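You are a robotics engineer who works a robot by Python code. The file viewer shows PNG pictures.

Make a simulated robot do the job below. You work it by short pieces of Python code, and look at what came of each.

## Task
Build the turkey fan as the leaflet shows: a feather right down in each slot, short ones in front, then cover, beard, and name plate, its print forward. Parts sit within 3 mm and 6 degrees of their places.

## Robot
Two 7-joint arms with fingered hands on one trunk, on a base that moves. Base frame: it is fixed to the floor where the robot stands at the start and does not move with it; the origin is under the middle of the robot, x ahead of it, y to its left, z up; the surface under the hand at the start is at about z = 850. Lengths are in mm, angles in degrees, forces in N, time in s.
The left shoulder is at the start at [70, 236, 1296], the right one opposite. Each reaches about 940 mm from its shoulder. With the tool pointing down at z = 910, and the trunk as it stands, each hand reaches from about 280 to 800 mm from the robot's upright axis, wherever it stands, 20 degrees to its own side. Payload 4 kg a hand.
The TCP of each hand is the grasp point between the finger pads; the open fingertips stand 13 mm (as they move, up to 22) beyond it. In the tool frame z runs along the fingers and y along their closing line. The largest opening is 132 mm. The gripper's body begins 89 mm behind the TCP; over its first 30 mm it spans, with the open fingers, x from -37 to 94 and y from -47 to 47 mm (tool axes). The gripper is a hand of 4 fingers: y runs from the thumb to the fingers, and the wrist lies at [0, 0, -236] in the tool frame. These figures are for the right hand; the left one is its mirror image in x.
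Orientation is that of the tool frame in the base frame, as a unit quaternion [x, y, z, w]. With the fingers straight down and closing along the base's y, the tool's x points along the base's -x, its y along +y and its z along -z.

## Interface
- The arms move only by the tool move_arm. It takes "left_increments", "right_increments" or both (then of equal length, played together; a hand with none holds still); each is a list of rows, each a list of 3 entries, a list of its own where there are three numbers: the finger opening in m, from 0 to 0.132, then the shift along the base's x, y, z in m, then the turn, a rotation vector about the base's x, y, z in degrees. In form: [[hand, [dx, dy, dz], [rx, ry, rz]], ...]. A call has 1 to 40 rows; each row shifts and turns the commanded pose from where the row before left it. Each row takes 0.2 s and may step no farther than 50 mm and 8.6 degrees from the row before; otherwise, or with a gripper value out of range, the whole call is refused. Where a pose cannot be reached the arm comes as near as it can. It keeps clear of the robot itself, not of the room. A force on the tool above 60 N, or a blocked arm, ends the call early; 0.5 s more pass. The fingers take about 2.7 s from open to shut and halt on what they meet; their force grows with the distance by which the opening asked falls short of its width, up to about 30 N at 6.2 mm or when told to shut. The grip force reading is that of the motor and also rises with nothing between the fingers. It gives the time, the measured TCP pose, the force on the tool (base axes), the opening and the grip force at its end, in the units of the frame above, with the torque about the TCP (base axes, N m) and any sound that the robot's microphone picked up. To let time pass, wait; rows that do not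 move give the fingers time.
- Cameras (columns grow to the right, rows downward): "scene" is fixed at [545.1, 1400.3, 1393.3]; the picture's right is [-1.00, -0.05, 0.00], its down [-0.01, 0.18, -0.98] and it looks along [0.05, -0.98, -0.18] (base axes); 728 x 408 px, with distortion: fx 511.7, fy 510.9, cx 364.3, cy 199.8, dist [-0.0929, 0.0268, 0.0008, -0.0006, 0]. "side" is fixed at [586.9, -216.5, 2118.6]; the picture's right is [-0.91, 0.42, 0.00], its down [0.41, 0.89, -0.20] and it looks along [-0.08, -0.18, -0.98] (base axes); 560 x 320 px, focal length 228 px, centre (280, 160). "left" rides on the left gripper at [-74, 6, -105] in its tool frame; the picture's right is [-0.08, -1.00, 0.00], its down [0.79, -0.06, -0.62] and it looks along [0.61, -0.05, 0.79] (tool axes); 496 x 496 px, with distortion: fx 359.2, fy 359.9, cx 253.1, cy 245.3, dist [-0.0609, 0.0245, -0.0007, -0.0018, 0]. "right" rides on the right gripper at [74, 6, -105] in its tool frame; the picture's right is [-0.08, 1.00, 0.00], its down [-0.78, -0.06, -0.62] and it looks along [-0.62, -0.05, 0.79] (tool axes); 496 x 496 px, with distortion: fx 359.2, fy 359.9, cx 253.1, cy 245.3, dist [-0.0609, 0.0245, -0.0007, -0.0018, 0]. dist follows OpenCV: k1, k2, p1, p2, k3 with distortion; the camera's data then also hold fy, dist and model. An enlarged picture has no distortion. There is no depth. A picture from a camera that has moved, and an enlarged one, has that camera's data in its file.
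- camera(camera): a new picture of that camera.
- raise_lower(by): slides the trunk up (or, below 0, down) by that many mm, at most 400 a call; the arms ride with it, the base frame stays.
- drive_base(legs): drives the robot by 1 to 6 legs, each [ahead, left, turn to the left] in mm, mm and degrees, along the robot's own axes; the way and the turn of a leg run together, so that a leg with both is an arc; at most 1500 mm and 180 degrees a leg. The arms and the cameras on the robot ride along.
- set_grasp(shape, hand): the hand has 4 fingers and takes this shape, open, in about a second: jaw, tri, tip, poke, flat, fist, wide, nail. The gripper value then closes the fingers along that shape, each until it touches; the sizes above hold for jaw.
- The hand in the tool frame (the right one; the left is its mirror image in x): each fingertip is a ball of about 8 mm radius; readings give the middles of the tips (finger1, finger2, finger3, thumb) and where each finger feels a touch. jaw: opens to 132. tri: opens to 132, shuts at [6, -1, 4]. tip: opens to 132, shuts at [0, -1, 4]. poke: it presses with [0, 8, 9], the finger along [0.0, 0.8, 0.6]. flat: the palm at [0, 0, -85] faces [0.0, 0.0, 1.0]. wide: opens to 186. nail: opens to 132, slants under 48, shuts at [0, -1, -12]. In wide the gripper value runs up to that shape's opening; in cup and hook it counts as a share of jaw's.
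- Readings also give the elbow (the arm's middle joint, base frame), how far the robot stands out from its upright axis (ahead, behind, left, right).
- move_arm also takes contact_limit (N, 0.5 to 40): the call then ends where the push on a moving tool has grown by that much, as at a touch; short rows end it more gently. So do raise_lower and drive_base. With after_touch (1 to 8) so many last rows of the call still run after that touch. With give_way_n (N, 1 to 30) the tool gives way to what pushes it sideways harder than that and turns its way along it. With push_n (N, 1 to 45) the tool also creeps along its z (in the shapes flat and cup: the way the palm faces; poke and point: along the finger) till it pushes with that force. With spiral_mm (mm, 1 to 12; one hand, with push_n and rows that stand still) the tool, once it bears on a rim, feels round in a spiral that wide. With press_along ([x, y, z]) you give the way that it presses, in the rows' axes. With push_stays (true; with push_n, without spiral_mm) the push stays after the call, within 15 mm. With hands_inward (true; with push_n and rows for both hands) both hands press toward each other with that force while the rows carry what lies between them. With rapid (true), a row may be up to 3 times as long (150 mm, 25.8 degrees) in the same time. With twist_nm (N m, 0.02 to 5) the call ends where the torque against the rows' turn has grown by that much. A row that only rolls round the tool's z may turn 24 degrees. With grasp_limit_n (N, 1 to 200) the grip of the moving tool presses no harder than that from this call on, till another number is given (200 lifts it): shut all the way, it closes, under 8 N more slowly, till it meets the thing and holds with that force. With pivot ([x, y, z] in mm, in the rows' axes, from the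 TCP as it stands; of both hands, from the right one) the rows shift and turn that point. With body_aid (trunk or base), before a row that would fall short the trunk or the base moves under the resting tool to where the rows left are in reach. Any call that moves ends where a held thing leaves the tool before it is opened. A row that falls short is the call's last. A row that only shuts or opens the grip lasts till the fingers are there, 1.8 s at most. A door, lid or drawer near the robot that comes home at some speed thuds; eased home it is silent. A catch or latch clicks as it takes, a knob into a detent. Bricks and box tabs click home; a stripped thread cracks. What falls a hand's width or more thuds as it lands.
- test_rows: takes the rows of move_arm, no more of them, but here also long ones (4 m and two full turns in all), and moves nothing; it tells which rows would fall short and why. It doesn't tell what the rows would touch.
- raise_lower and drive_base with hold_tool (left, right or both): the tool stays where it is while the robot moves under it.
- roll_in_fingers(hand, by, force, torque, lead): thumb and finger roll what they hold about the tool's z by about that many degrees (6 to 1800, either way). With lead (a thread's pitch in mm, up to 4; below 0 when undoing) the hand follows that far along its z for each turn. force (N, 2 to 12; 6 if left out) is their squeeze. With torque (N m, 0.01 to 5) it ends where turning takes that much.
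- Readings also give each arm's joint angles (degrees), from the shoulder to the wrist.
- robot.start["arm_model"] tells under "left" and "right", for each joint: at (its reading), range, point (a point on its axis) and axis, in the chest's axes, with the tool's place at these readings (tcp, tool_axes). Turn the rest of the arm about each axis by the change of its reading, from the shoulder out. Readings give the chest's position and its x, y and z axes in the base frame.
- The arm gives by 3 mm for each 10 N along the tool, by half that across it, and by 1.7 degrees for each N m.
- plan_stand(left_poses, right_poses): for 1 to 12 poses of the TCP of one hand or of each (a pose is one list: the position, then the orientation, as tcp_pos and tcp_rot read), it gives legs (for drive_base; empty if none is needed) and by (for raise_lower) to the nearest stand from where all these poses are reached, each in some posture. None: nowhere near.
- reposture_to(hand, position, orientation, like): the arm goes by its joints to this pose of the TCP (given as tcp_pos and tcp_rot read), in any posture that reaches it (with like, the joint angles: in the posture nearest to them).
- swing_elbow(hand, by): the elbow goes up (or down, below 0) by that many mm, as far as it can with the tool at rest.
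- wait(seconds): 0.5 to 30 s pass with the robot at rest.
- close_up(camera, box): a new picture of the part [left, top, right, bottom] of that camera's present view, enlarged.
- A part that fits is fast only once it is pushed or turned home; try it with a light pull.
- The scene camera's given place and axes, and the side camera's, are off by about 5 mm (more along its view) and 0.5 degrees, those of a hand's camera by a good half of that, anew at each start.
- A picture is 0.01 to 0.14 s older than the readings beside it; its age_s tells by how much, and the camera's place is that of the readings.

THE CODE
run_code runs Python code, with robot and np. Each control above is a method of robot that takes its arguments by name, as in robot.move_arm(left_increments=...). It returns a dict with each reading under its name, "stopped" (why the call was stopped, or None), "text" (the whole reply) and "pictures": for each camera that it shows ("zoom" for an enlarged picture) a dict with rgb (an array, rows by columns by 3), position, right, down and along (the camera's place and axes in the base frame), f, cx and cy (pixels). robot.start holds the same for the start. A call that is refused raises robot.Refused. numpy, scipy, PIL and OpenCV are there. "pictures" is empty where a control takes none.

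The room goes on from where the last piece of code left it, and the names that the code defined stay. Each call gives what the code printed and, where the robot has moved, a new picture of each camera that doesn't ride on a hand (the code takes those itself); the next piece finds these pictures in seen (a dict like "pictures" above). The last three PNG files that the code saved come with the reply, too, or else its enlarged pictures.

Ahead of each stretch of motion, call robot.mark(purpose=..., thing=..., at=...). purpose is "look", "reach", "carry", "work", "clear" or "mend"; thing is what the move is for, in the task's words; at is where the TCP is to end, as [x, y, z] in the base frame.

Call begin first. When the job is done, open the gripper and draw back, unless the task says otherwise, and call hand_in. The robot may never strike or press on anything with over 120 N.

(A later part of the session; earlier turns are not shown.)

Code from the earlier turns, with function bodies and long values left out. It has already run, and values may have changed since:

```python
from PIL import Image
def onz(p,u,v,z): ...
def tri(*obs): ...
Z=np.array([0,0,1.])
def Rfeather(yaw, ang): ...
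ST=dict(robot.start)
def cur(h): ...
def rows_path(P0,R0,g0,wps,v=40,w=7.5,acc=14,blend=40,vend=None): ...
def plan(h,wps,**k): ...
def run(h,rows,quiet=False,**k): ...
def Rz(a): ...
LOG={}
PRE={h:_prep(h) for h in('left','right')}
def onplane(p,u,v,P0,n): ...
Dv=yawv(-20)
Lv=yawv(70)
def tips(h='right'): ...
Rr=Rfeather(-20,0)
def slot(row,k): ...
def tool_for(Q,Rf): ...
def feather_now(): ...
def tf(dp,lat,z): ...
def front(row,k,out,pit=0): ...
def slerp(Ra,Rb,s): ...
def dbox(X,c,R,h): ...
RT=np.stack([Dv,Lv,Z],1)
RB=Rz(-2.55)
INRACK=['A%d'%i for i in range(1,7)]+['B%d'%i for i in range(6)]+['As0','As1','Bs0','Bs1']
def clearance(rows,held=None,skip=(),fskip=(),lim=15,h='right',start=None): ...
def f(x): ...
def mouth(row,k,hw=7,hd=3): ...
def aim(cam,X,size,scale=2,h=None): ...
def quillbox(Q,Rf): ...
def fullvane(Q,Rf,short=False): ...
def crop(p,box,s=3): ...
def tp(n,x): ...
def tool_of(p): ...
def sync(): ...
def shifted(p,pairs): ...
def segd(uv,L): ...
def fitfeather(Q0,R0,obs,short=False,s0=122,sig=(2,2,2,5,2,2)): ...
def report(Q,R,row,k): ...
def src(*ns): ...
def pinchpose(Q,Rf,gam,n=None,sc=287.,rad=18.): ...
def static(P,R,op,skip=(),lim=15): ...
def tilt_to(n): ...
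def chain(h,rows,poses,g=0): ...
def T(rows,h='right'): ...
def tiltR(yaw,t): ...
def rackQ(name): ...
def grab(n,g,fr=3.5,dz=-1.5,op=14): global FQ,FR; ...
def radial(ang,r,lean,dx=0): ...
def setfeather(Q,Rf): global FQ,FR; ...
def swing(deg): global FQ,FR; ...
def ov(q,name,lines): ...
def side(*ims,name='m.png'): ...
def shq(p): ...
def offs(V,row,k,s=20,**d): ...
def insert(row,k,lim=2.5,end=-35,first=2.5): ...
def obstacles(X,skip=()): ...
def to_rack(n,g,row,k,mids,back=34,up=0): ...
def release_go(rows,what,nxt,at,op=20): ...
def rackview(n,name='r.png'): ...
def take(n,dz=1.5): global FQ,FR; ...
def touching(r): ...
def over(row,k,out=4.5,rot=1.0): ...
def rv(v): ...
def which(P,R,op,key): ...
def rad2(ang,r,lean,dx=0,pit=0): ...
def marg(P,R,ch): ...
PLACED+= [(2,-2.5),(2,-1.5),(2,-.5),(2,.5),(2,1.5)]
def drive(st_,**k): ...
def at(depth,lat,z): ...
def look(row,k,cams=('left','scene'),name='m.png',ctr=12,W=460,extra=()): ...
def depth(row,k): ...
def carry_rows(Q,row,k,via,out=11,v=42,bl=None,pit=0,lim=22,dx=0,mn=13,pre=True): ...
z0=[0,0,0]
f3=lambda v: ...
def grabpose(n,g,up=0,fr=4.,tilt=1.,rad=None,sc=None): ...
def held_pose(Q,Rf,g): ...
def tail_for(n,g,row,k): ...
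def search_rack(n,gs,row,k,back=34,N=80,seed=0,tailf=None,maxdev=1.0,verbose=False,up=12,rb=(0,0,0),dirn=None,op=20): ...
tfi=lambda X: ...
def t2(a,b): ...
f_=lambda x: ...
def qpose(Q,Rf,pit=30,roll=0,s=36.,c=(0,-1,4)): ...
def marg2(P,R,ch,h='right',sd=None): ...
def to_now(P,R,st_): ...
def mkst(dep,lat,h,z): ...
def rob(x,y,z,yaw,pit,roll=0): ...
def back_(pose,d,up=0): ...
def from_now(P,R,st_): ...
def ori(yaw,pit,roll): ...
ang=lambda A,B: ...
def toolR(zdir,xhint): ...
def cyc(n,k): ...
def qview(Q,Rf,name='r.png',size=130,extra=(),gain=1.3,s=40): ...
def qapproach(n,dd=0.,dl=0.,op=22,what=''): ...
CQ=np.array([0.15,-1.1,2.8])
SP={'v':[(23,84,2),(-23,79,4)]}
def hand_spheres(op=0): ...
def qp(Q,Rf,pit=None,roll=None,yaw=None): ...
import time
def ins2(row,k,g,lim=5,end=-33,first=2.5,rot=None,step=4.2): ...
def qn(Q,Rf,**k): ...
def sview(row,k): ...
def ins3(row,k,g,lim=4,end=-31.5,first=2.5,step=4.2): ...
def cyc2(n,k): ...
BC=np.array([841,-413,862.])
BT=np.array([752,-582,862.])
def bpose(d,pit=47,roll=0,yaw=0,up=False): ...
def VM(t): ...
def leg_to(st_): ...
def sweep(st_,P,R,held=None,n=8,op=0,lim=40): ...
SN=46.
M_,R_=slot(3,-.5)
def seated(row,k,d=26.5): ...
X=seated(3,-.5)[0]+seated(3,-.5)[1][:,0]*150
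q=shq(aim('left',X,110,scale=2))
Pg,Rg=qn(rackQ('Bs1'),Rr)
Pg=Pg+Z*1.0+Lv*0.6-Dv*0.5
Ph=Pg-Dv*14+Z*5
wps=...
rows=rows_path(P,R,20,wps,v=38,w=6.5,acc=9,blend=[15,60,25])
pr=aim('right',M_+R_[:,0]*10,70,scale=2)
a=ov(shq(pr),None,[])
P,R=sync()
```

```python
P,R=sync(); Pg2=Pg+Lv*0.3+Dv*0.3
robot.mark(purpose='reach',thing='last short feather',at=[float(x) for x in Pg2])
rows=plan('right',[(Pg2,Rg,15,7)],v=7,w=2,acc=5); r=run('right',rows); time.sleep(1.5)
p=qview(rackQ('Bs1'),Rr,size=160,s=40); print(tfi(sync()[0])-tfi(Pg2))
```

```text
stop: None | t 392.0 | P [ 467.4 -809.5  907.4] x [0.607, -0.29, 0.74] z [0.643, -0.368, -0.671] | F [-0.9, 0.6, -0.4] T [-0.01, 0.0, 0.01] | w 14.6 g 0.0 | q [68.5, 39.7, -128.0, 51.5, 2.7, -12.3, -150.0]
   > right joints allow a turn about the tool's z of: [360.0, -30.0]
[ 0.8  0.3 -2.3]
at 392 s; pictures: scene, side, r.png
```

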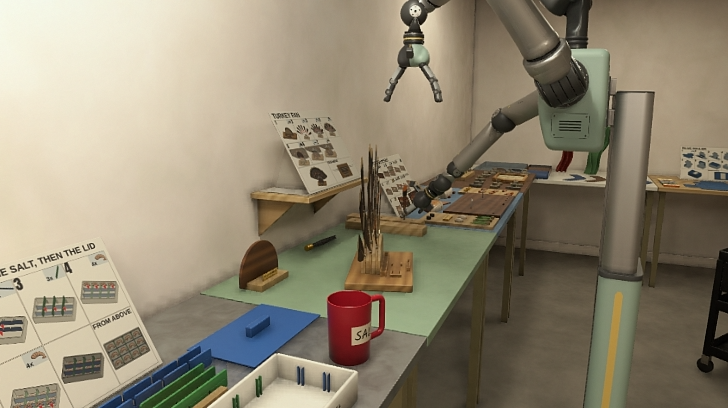

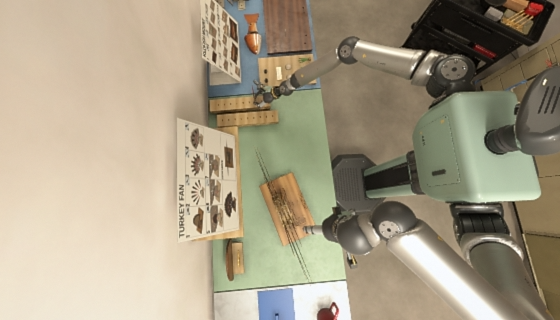

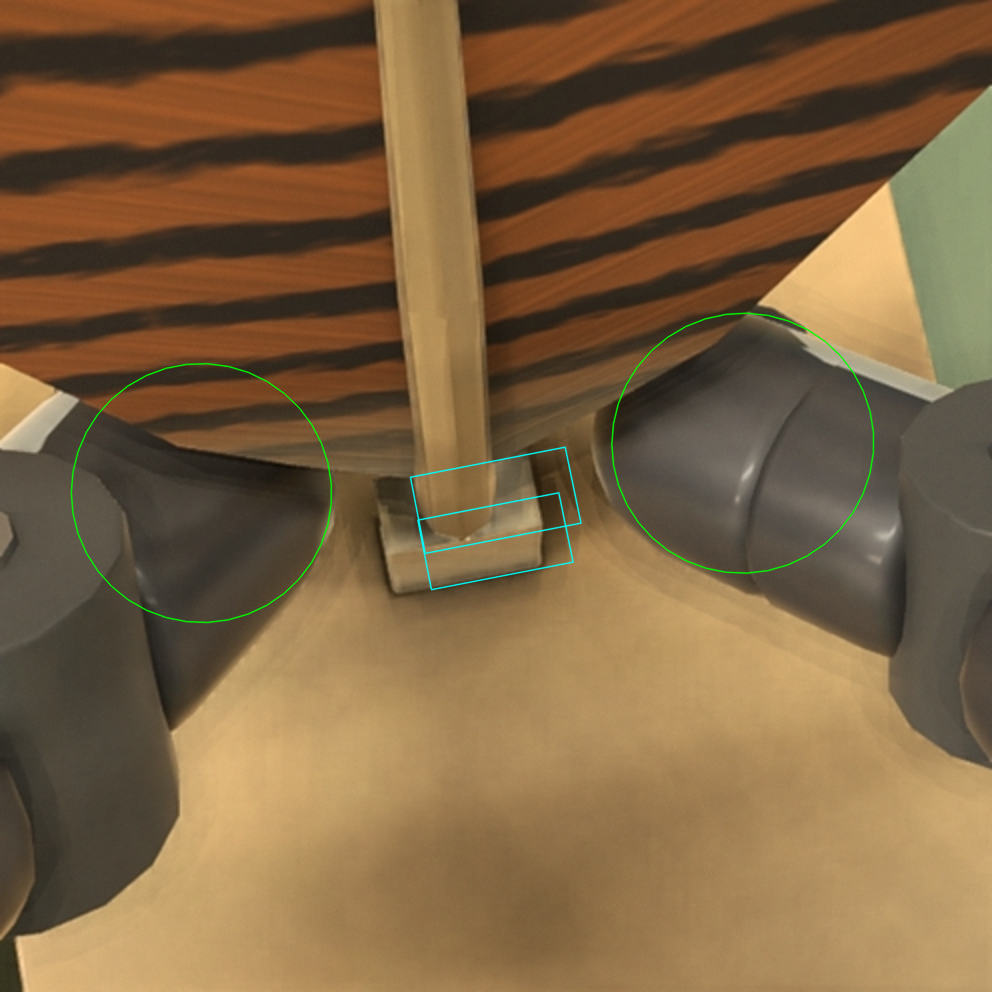

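```python
GN=3.5
P,R=sync(); INRACK.remove('Bs1')
robot.mark(purpose='reach',thing='last short feather',at=[float(x) for x in P])
r=run('right',[[GN/1000,f3(-Dv*0.5+Lv*0.3),z0],[GN/1000,z0,z0],[GN/1000,z0,z0]],grasp_limit_n=16)
P,R=sync(); FR=R.T@Rr; FQ=CQ-FR[:,0]*SN
wps=[(P+Z*34,R,GN,9),(P+Z*56-Dv*30+Lv*25,R,GN,20),(*tool_for(np.array([450,-490,960.]),Rfeather(-10,-20)),GN)]
Pf,Rf_=tool_for(*front(3,-1.5,8)); wps+=[(Pf+[-35,-6,8],Rf_,GN,25),(Pf,Rf_,GN,12)]
rows=plan('right',wps,v=34,w=5.5,acc=7,blend=[12,25,60,25]); print(T(rows)); print(clearance(rows,held=(FQ,FR,True)))
p=qview(rackQ('Bs1'),Rr,size=160,s=40); print(tips())
```

```text
stop: None | t 393.5 | P [ 466.9 -807.9  906.6] x [0.6, -0.293, 0.744] z [0.647, -0.369, -0.667] | F [0.1, 0.3, 0.4] T [-0.02, -0.03, -0.06] | w 4.2 g 3.4 | q [68.3, 39.9, -128.0, 51.8, 3.4, -12.6, -150.0]
   > left_mean force: [0.07, 0.22, -0.31]
   > right_mean force: [0.1, -0.05, 0.69]
   > right_touch: [-, [-1.5, 3.3, 5.1], -, [-0.6, -4.2, 3.2]]
   > right joints allow a turn about the tool's z of: [360.0, -30.0]
27 rows: every row is in reach
{('hand', 'rackB'): (12.8, 1), ('feather', 'table'): (10.8, 1), ('feather', 'rackB'): (-15.5, 2), ('feather', 'hub'): (7.0, 27), ('hand', (2, -2.5)): (8.5, 27), ('hand', (2, -1.5)): (6.4, 27)}
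[[ 22.4  91.5  -3.6]
 [  0.    8.7   5. ]
 [-22.1  95.5  -4.9]
 [  0.4 -11.3   3. ]]
at 394 s; pictures: scene, side, r.png
```

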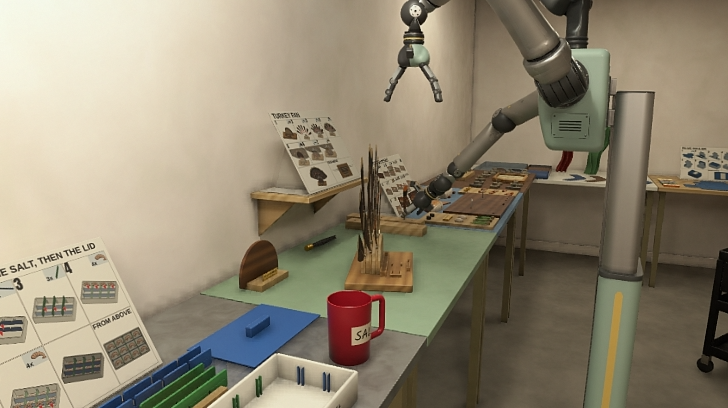

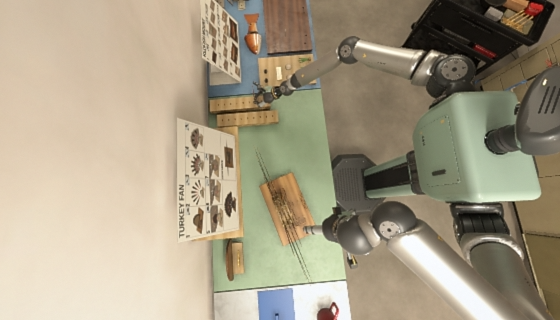

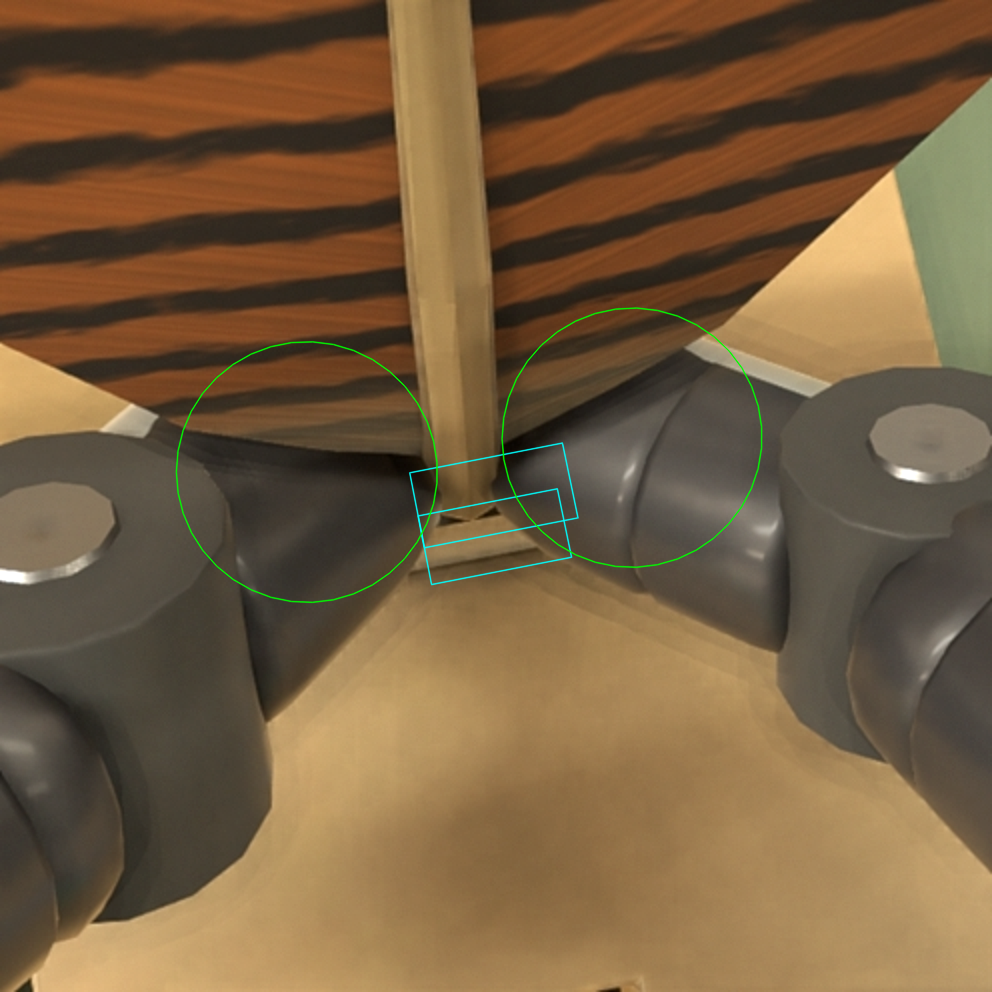

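```python
robot.mark(purpose='carry',thing='last short feather to its front slot',at=[float(x) for x in Pf])
r=run('right',rows); time.sleep(2); q=sview(3,-1.5); print(tips())
```

```text
stop: None | t 400.0 | P [ 565.1 -281.4  992.5] x [0.641, -0.605, 0.473] z [0.747, 0.352, -0.564] | F [-0.1, 0.0, 0.5] T [0.0, 0.0, -0.03] | w 2.1 g 0.9 | q [68.1, 24.5, -112.9, 85.4, 2.7, -19.2, -133.6]
   > right_touch: [-, [0.3, 2.4, 5.1], -, [-1.8, -3.6, 5.6]]
   > right joints allow a turn about the tool's z of: [310.0, -60.0]
  quill in slot frame: out 7.8 right 0.8 back -0.9 | roll -0.3, about y -0.28, about z -0.11
model quill front edges [[417.0, 616.0], [633.0, 574.0], [378.0, 452.0], [654.0, 398.0]]
model mouth front edge [[402.0, 625.0], [608.0, 584.0]] px/mm 20.9624412085104
[[ 23.3  99.4 -10.7]
 [ -0.6   9.9   6.3]
 [-22.4  98.7  -9. ]
 [  0.  -11.5   4.1]]
at 400 s; pictures: scene, side, a.png, m.png
```

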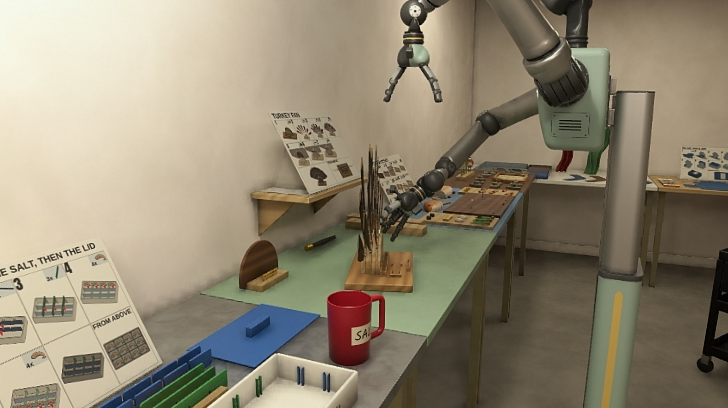

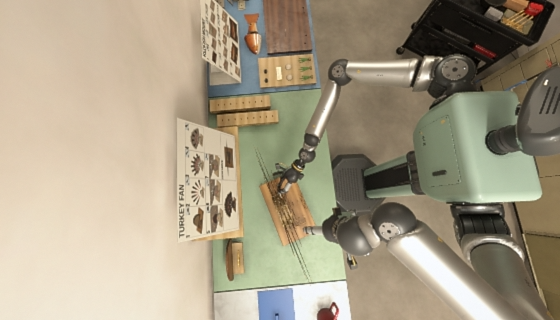

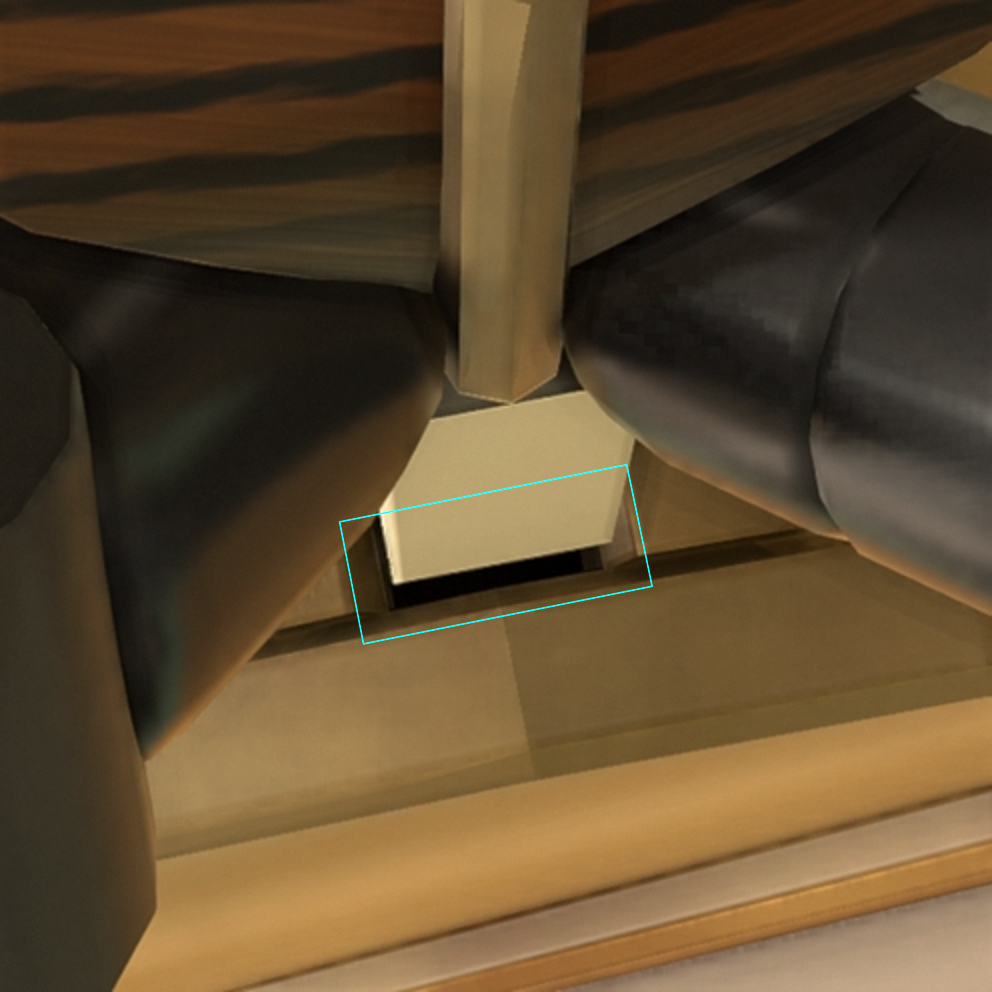

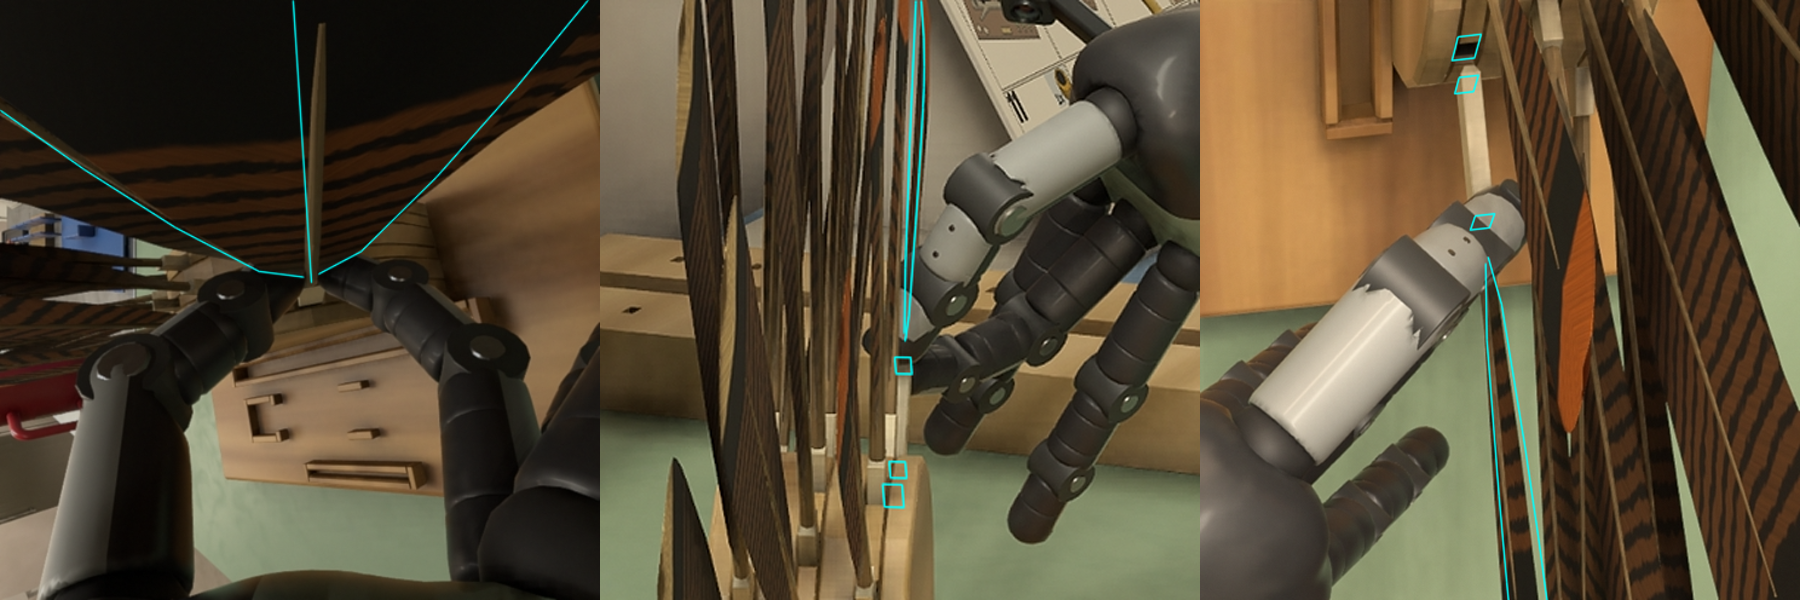

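```python
M_,R_=slot(3,-1.5); Q,Rf=feather_now(); setfeather(M_+R_@[6.8,0.1,-0.1],R_@rv(np.array([0,0,2.2])))
r=ins3(3,-1.5,GN)
time.sleep(2); q=sview(3,-1.5)
```

```text
stop: stopped in row 11 (right hand): the force on the tool changed by as much as was asked; the commanded pose now lies on the row's line, as far along as the tool got | t 403.0 | P [ 566.3 -255.7  970.6] x [0.639, -0.583, 0.502] z [0.75, 0.327, -0.575] | F [0.0, -1.9, 1.8] T [0.0, 0.03, -0.02] | w 3.5 g 0.2 | q [66.8, 19.5, -114.9, 82.1, 3.9, -22.4, -133.8]
   > right_touch: [-, [-3.1, 5.2, 6.6], -, [-2.1, -3.9, 8.4]]
   > right joints allow a turn about the tool's z of: [280.0, -60.0]
   > stopped in row 11 (right hand): the force on the tool changed by as much as was asked; the commanded pose now lies on the row's line, as far along as the tool got
  quill in slot frame: out -26.8 right 0.7 back 0.5 | roll 0.1, about y 0.17, about z -0.12
  quill in slot frame: out -26.8 right 0.7 back 0.5 | roll 0.1, about y 0.17, about z -0.12
model quill front edges [[388.0, 760.0], [602.0, 718.0], [389.0, 590.0], [662.0, 538.0]]
model mouth front edge [[375.0, 667.0], [626.0, 620.0]] px/mm 25.43905115305119
at 403 s; pictures: scene, side, a.png, m.png
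```

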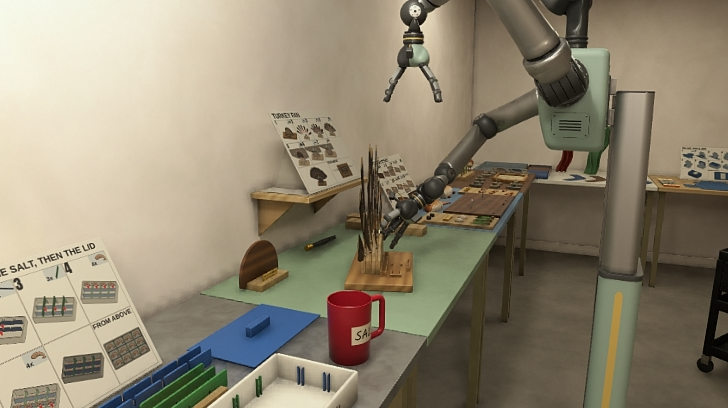

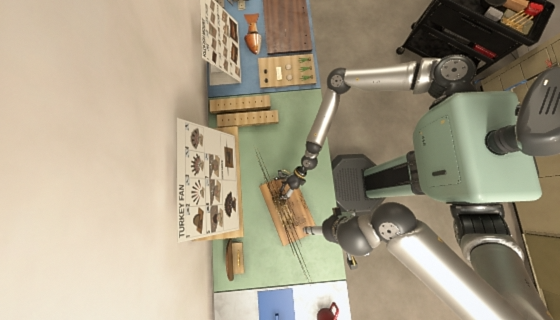

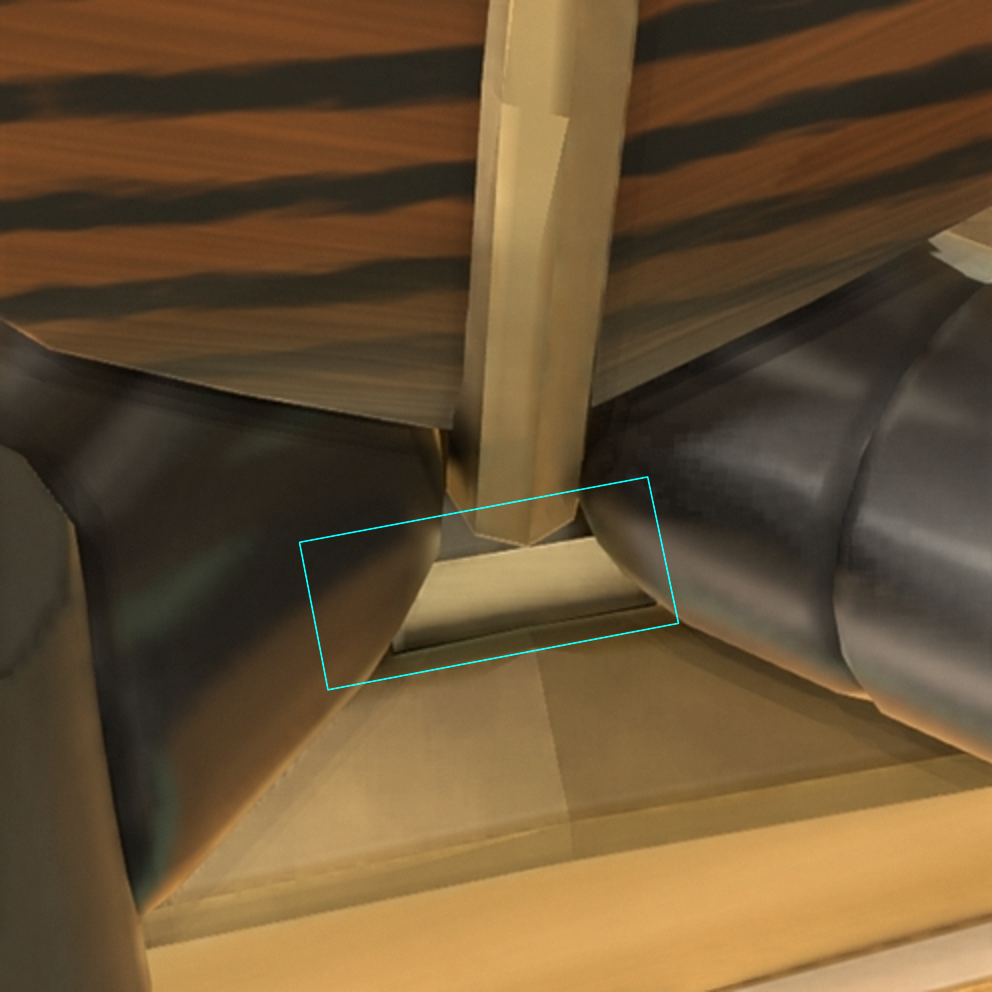

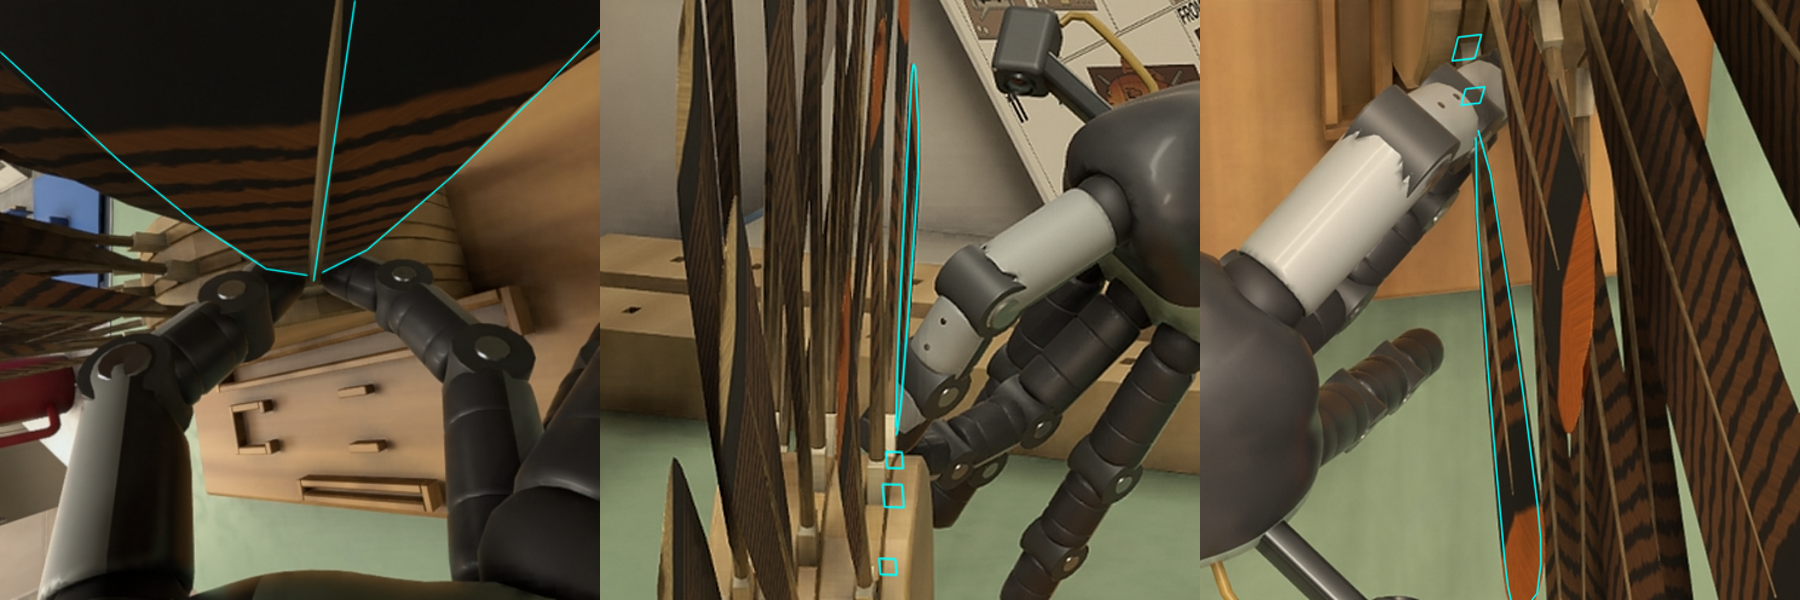

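```python
PLACED.append((3,-1.5))
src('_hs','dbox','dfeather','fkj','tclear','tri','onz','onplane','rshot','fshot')
print(SP, list(LOG.keys()))
q=shq(aim('left',(BC+BT)/2,200,scale=2)); ov(q,'a.png',[np.array([BC,BT])])
q=shq(aim('scene',tf(900,-200,950),240,scale=2)); ov(q,'b.png',[np.array([BC,BT])])
```

```text
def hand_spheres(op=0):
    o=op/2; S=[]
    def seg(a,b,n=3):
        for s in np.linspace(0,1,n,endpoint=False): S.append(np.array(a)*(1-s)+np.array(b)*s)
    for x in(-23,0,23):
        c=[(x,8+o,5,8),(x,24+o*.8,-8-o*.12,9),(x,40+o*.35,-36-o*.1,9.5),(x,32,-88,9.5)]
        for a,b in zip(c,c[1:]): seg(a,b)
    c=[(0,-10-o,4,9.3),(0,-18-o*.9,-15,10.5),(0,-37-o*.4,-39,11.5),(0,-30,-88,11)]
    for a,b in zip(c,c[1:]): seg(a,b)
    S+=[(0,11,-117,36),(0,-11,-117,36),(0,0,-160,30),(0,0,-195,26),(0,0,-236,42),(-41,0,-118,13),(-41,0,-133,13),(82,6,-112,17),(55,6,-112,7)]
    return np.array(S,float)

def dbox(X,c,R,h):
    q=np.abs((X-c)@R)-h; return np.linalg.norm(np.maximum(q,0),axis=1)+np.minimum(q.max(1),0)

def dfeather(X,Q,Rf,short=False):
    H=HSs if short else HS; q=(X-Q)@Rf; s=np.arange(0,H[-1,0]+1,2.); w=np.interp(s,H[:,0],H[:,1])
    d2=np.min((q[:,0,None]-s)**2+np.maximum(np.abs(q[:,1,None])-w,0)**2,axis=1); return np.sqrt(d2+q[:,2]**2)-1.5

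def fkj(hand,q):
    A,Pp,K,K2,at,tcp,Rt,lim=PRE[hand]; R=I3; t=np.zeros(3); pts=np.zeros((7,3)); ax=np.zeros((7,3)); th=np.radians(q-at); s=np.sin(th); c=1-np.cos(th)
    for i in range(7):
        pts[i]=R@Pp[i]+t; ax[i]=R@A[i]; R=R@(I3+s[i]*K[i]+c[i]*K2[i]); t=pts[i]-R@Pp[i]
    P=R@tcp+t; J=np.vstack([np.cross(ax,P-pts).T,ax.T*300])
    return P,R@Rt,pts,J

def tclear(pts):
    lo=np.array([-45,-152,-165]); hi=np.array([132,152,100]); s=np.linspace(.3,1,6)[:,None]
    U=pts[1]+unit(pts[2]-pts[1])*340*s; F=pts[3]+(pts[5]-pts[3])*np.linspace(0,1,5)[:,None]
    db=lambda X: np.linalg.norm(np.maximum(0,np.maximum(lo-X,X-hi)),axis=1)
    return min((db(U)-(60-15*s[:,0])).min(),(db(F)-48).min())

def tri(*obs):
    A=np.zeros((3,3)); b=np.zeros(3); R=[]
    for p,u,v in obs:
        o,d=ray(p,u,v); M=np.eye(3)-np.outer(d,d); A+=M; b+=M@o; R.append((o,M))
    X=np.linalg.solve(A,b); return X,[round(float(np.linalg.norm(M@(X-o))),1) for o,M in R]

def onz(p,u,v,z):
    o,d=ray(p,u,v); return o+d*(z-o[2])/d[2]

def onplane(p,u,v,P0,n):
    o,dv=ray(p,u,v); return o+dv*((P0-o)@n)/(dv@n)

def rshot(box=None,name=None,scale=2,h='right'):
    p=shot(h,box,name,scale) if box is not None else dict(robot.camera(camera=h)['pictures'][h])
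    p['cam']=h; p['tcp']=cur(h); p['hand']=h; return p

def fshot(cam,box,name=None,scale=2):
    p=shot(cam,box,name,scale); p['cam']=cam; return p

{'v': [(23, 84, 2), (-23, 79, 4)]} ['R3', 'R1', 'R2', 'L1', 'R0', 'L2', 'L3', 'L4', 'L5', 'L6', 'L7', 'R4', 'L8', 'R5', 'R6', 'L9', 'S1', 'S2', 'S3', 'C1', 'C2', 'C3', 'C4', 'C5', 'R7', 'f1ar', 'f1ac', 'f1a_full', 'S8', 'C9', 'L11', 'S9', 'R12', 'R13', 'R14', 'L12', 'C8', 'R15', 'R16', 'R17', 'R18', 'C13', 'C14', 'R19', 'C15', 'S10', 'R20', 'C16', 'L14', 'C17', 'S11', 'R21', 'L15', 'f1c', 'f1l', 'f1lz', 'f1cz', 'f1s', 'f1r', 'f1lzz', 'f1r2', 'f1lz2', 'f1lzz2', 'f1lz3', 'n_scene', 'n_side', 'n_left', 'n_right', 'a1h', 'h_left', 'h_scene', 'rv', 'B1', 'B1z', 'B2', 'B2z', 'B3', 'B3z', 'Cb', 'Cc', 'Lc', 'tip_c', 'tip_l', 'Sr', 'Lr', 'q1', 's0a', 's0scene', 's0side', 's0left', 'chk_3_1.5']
at 403 s; pictures: a.png, b.png
```

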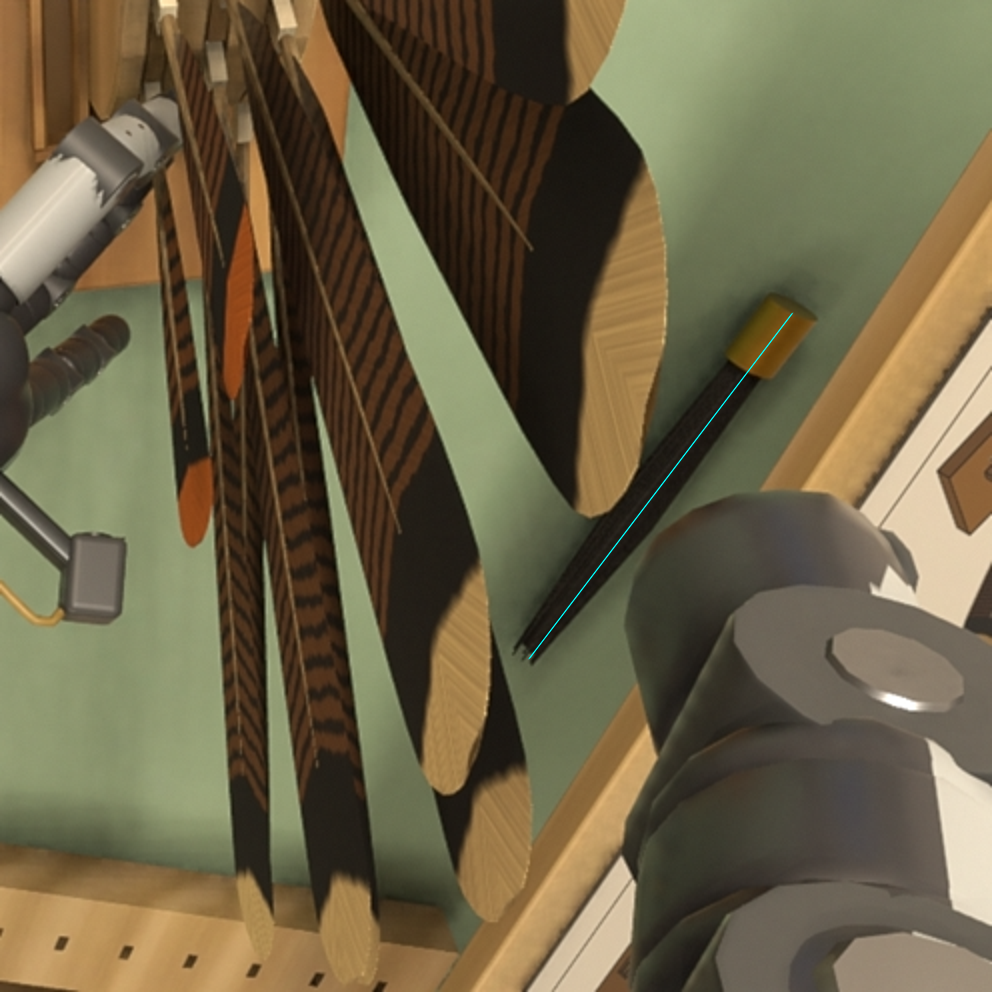

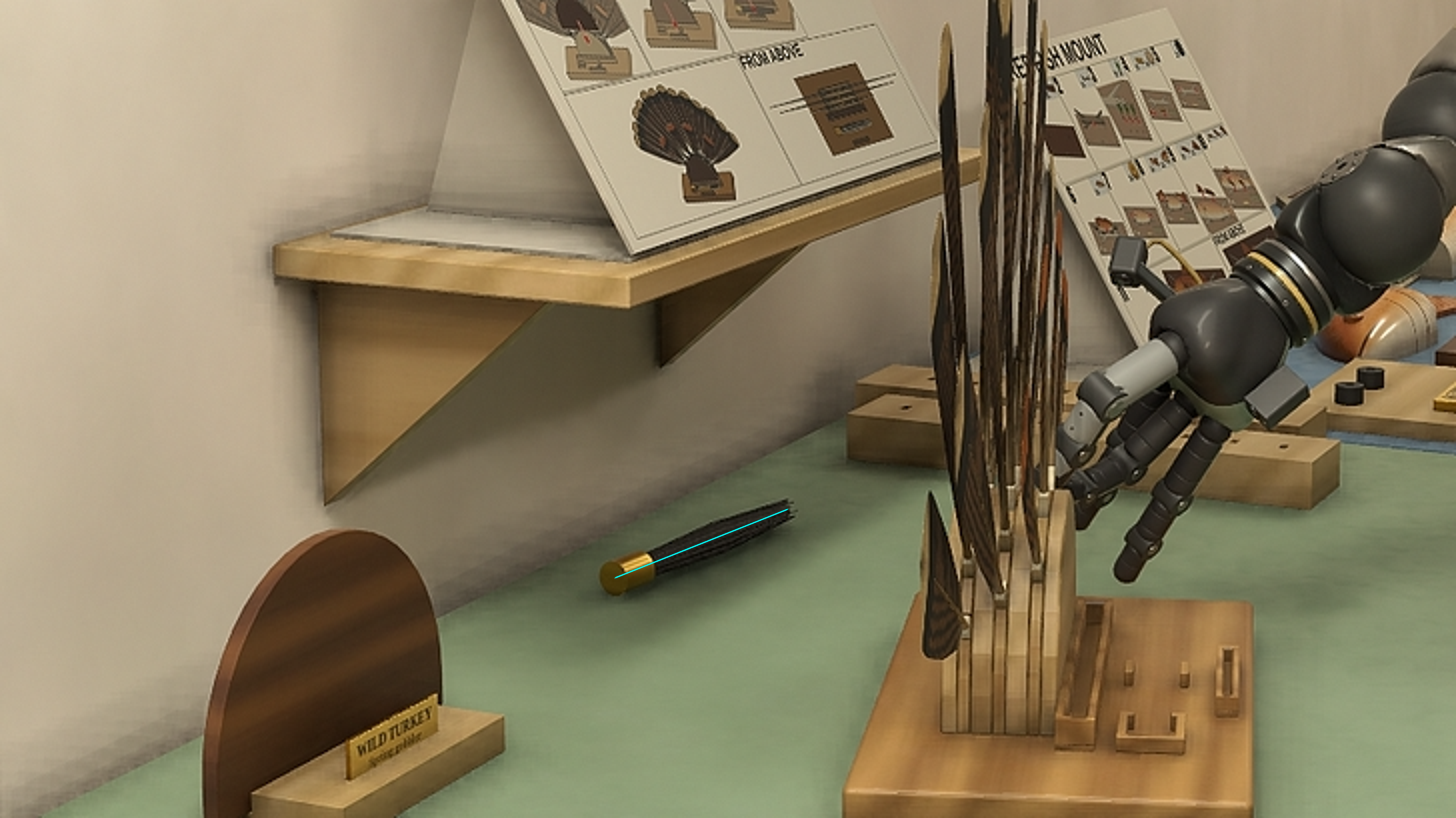

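```python
qs=q
for nm,uv in(('R tip',(662,366)),('L tip',(327,505)),('L top wall',(318,283)),('R top wall',(656,303))): print(nm,tfi(onplane(qs,*uv,Dv*1015,Dv)))
for nm,uv in(('R front',(812,243)),('L front',(553,303)),('shelf L front low',(630,308)),('shelf R front low',(980,180))): print(nm,tfi(onz(qs,*uv,1079)))
ql=shq(aim('left',(BC+BT)/2,200,scale=2))
for nm,a,b in(('cap end',(793,312),(616,578)),('cap/body',(748,368),(651,565)),('tip',(523,655),(792,508))):
    X,e=tri((ql,*a),(qs,*b)); print(nm,X,tfi(X),e, onz(ql,*a,861.5))
print(ST['stands out'],ST['left_elbow'],ST['right_elbow'],ST['left_joint angles'],cur('left'),ST['trunk travel left (down, up)'])
print(PRE['right'][1])
z=shq(aim('left',(BC+BT)/2,110,scale=2)); Image.fromarray(np.clip(z['rgb']*1.6,0,255).astype(np.uint8)).save('a.png'); print('px/mm',z['f']/((BC+BT)/2-z['position'])@z['along'] if 0 else z['f']/(((BC+BT)/2-z['position'])@z['along']))
z2=shq(aim('scene',(BC+BT)/2,60,scale=2)); Image.fromarray(np.clip(z2['rgb']*1.6,0,255).astype(np.uint8)).save('b.png'); print(z2['f']/(((BC+BT)/2-z2['position'])@z2['along']))
```

```text
R tip [1015.  -320.4  943.8]
L tip [1015.    79.7  942.8]
L top wall [1015.    80.5 1071. ]
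R top wall [1015.  -313.3  989. ]
R front [ 798.4 -105.7 1079. ]
L front [ 844.7  114.4 1079. ]
shelf L front low [ 801.   110.2 1079. ]
shelf R front low [ 800.3 -369.1 1079. ]
cap end [ 840.6  -412.47  862.05] [ 931.  -100.1  862.1] [0.7, 0.7] [ 841.67 -412.98  861.5 ]
cap/body [ 823.51 -434.03  865.19] [ 922.3 -126.2  865.2] [2.2, 2.2] [ 827.97 -437.02  861.5 ]
tip [ 748.44 -578.16  863.59] [ 901.1 -287.3  863.6] [0.1, 0.1] [ 749.36 -579.96  861.5 ]
[662.0, 288.0, 469.0, 406.0] [330.0, 169.9, 1719.7] [172.7, -542.8, 1313.1] [150.9, 30.1, -127.7, 105.6, -76.3, 48.0, -17.1] (array([ 476.8,  -98.8, 1408.2]), array([[-0.24, -0.97, -0.01],
       [-0.97,  0.24, -0.  ],
       [ 0.  ,  0.01, -1.  ]])) [-936.0, 4.0]
[[  66.6 -160.7    0.6]
 [  66.6 -233.9    0.7]
 [ 131.5 -227.8   82. ]
 [ 276.5 -243.4  279.2]
 [ 130.4 -474.8  211.4]
 [ 160.9 -525.   159.2]
 [ 161.1 -525.   104.2]]
px/mm 4.038643104780824
6.207021675937436
at 403 s; pictures: a.png, b.png
```

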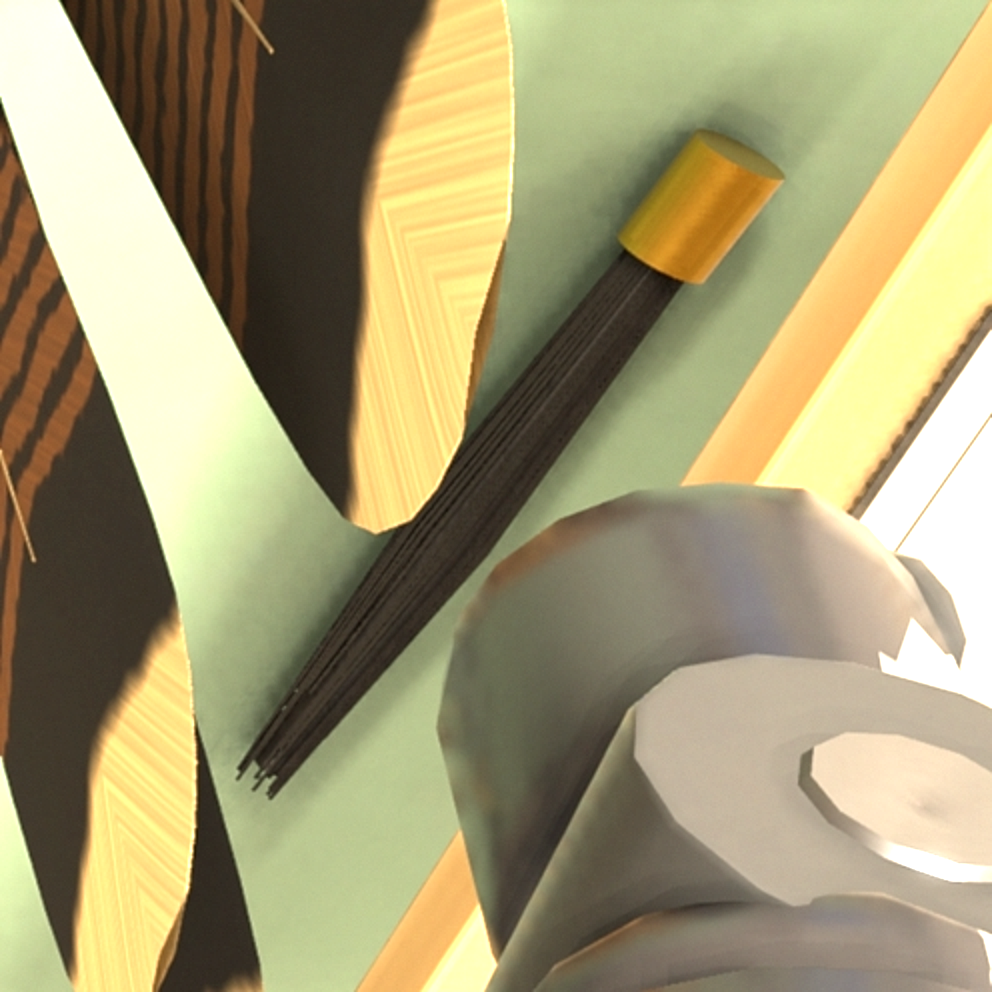

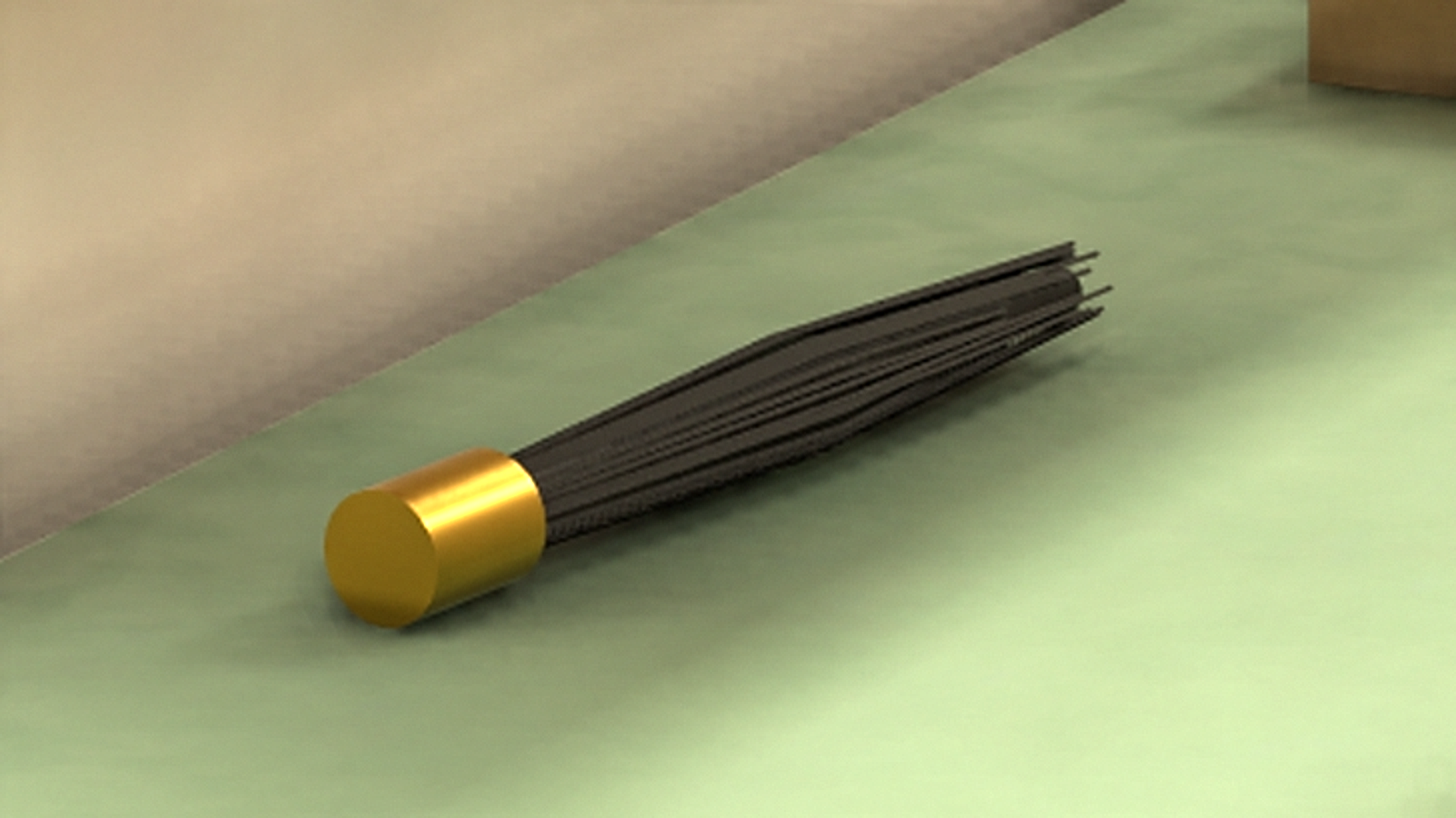

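```python
BC=np.array([841.2,-412.7,861.5]); BT=np.array([749,-579.3,861.5]); ub=(BC-BT)/np.linalg.norm(BC-BT)
_obst0=obstacles
def dbracket(X,lat):
    d=X@Dv; l=np.abs(X@Lv-lat)-8; z=X[:,2]; nn=np.array([.625,.781]); a=-((d-1015)*nn[0]+(z-943)*nn[1]); a=np.maximum(a,np.maximum(z-1079,845-d))
    return np.hypot(np.maximum(a,0),np.maximum(l,0))+np.minimum(np.maximum(a,l),0)
EXTRA={'cover':'holder','beard':(BC,BT)}
def dseg(X,a,b):
    t=np.clip((X-a)@(b-a)/((b-a)@(b-a)),0,1); return np.linalg.norm(X-a-t[:,None]*(b-a),axis=1)
def dcover(X,c,Rc):
    """c: middle of the bottom edge; Rc columns: back, left, up"""
    q=(X-c)@Rc; rr=np.where(q[:,2]>22,np.hypot(q[:,1],q[:,2]-22),np.abs(q[:,1]))-98.5; rr=np.maximum(rr,-q[:,2]); a=np.abs(q[:,0])-4.25
    return np.hypot(np.maximum(rr,0),np.maximum(a,0))+np.minimum(np.maximum(rr,a),0)
COVER=[tf(901.8,249,860.6),RT]
def obstacles(X,skip=()):
    D=_obst0(X,skip); D['shelf']=dbox(X,tf(905,-126,1088),RT,np.array([111,241,9.5])); D['brR']=dbracket(X,-326); D['brL']=dbracket(X,73)
    D['holder']=dbox(X,tf(885,248.5,860),RT,np.array([41,74,9.6])); D['tray']=dbox(X,tf(700,-900,865),RT,np.array([300,199,15])); D['leaflet2']=dbox(X,tf(950,-950,1000),RT,np.array([70,250,150]))
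    if 'cover' not in skip and COVER: D['cover']=dcover(X,*COVER)
    if 'beard' not in skip and EXTRA['beard'] is not None: D['beard']=dseg(X,*EXTRA['beard'])-10.5
    return D
print(RT.round(2),RB.round(2))
def bpose(d,pit=47,roll=5,yaw=0,z=865.,ends=None):
    c_,t_=(BC,BT) if ends is None else ends; u0=(c_-t_)/np.linalg.norm(c_-t_)
    u=Rz(-yaw)@u0; n=np.cross(u,Z); p=np.radians(pit); zz=u*np.cos(p)-Z*np.sin(p); y=-n; R=np.stack([np.cross(y,zz),y,zz],1)
    R=rv(u*roll)@R; C=c_-u0*d; C[2]=z; return C-R@CQ,R
for d in(110,125,140):
  for pit in(42,46):
    for yaw in(0,8,15):
        P,R=bpose(d,pit,5,yaw); print(d,pit,yaw,R[2,1].round(2),tfi(P-R[:,2]*236).round(0),static(P,R,34,skip=('beard',),lim=35))
```

```text
[[ 0.94  0.34  0.  ]
 [-0.34  0.94  0.  ]
 [ 0.    0.    1.  ]] [[ 1.    0.04  0.  ]
 [-0.04  1.   -0.  ]
 [-0.    0.    1.  ]]
110 42 0 0.09 [ 900. -386. 1024.] {'table': 2.3, 'shelf': 15.3, 'brR': 9.7}
110 42 8 0.09 [ 875. -382. 1024.] {'table': 2.3, 'shelf': 14.2, 'brR': 11.8}
110 42 15 0.09 [ 854. -376. 1024.] {'table': 2.3, 'shelf': 12.9, 'brR': 14.0}
110 46 0 0.09 [ 902. -375. 1036.] {'table': 2.2, 'shelf': 0.9, 'brR': -3.2}
110 46 8 0.09 [ 879. -371. 1036.] {'table': 2.2, 'shelf': 0.4, 'brR': -2.8}
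110 46 15 0.09 [ 860. -366. 1036.] {'table': 2.2, 'shelf': 0.2, 'brR': -2.0}
125 42 0 0.09 [ 897. -401. 1024.] {'table': 2.3, 'shelf': 21.8, 'brR': 18.0}
125 42 8 0.09 [ 873. -397. 1024.] {'table': 2.3, 'shelf': 19.9, 'brR': 25.9}
125 42 15 0.09 [ 852. -391. 1024.] {'table': 2.3, 'shelf': 17.1, 'brR': 26.6}
125 46 0 0.09 [ 900. -390. 1036.] {'table': 2.2, 'shelf': 5.8, 'brR': 8.0}
125 46 8 0.09 [ 877. -386. 1036.] {'table': 2.2, 'shelf': 4.3, 'brR': 11.9}
125 46 15 0.09 [ 858. -381. 1036.] {'table': 2.2, 'shelf': 2.3, 'brR': 11.2}
140 42 0 0.09 [ 895. -416. 1024.] {'table': 2.3, 'shelf': 30.7, 'brR': 20.9}
140 42 8 0.09 [ 870. -412. 1024.] {'table': 2.3, 'shelf': 28.2, 'brR': 27.4}
140 42 15 0.09 [ 850. -406. 1024.] {'table': 2.3, 'shelf': 24.5, 'brR': 33.1}
140 46 0 0.09 [ 898. -404. 1036.] {'table': 2.2, 'shelf': 14.3, 'brR': 14.3}
140 46 8 0.09 [ 875. -401. 1036.] {'table': 2.2, 'shelf': 12.2, 'brR': 22.8}
140 46 15 0.09 [ 855. -396. 1036.] {'table': 2.2, 'shelf': 8.9, 'brR': 25.2}
at 403 s; pictures: none, as the robot has not moved
```

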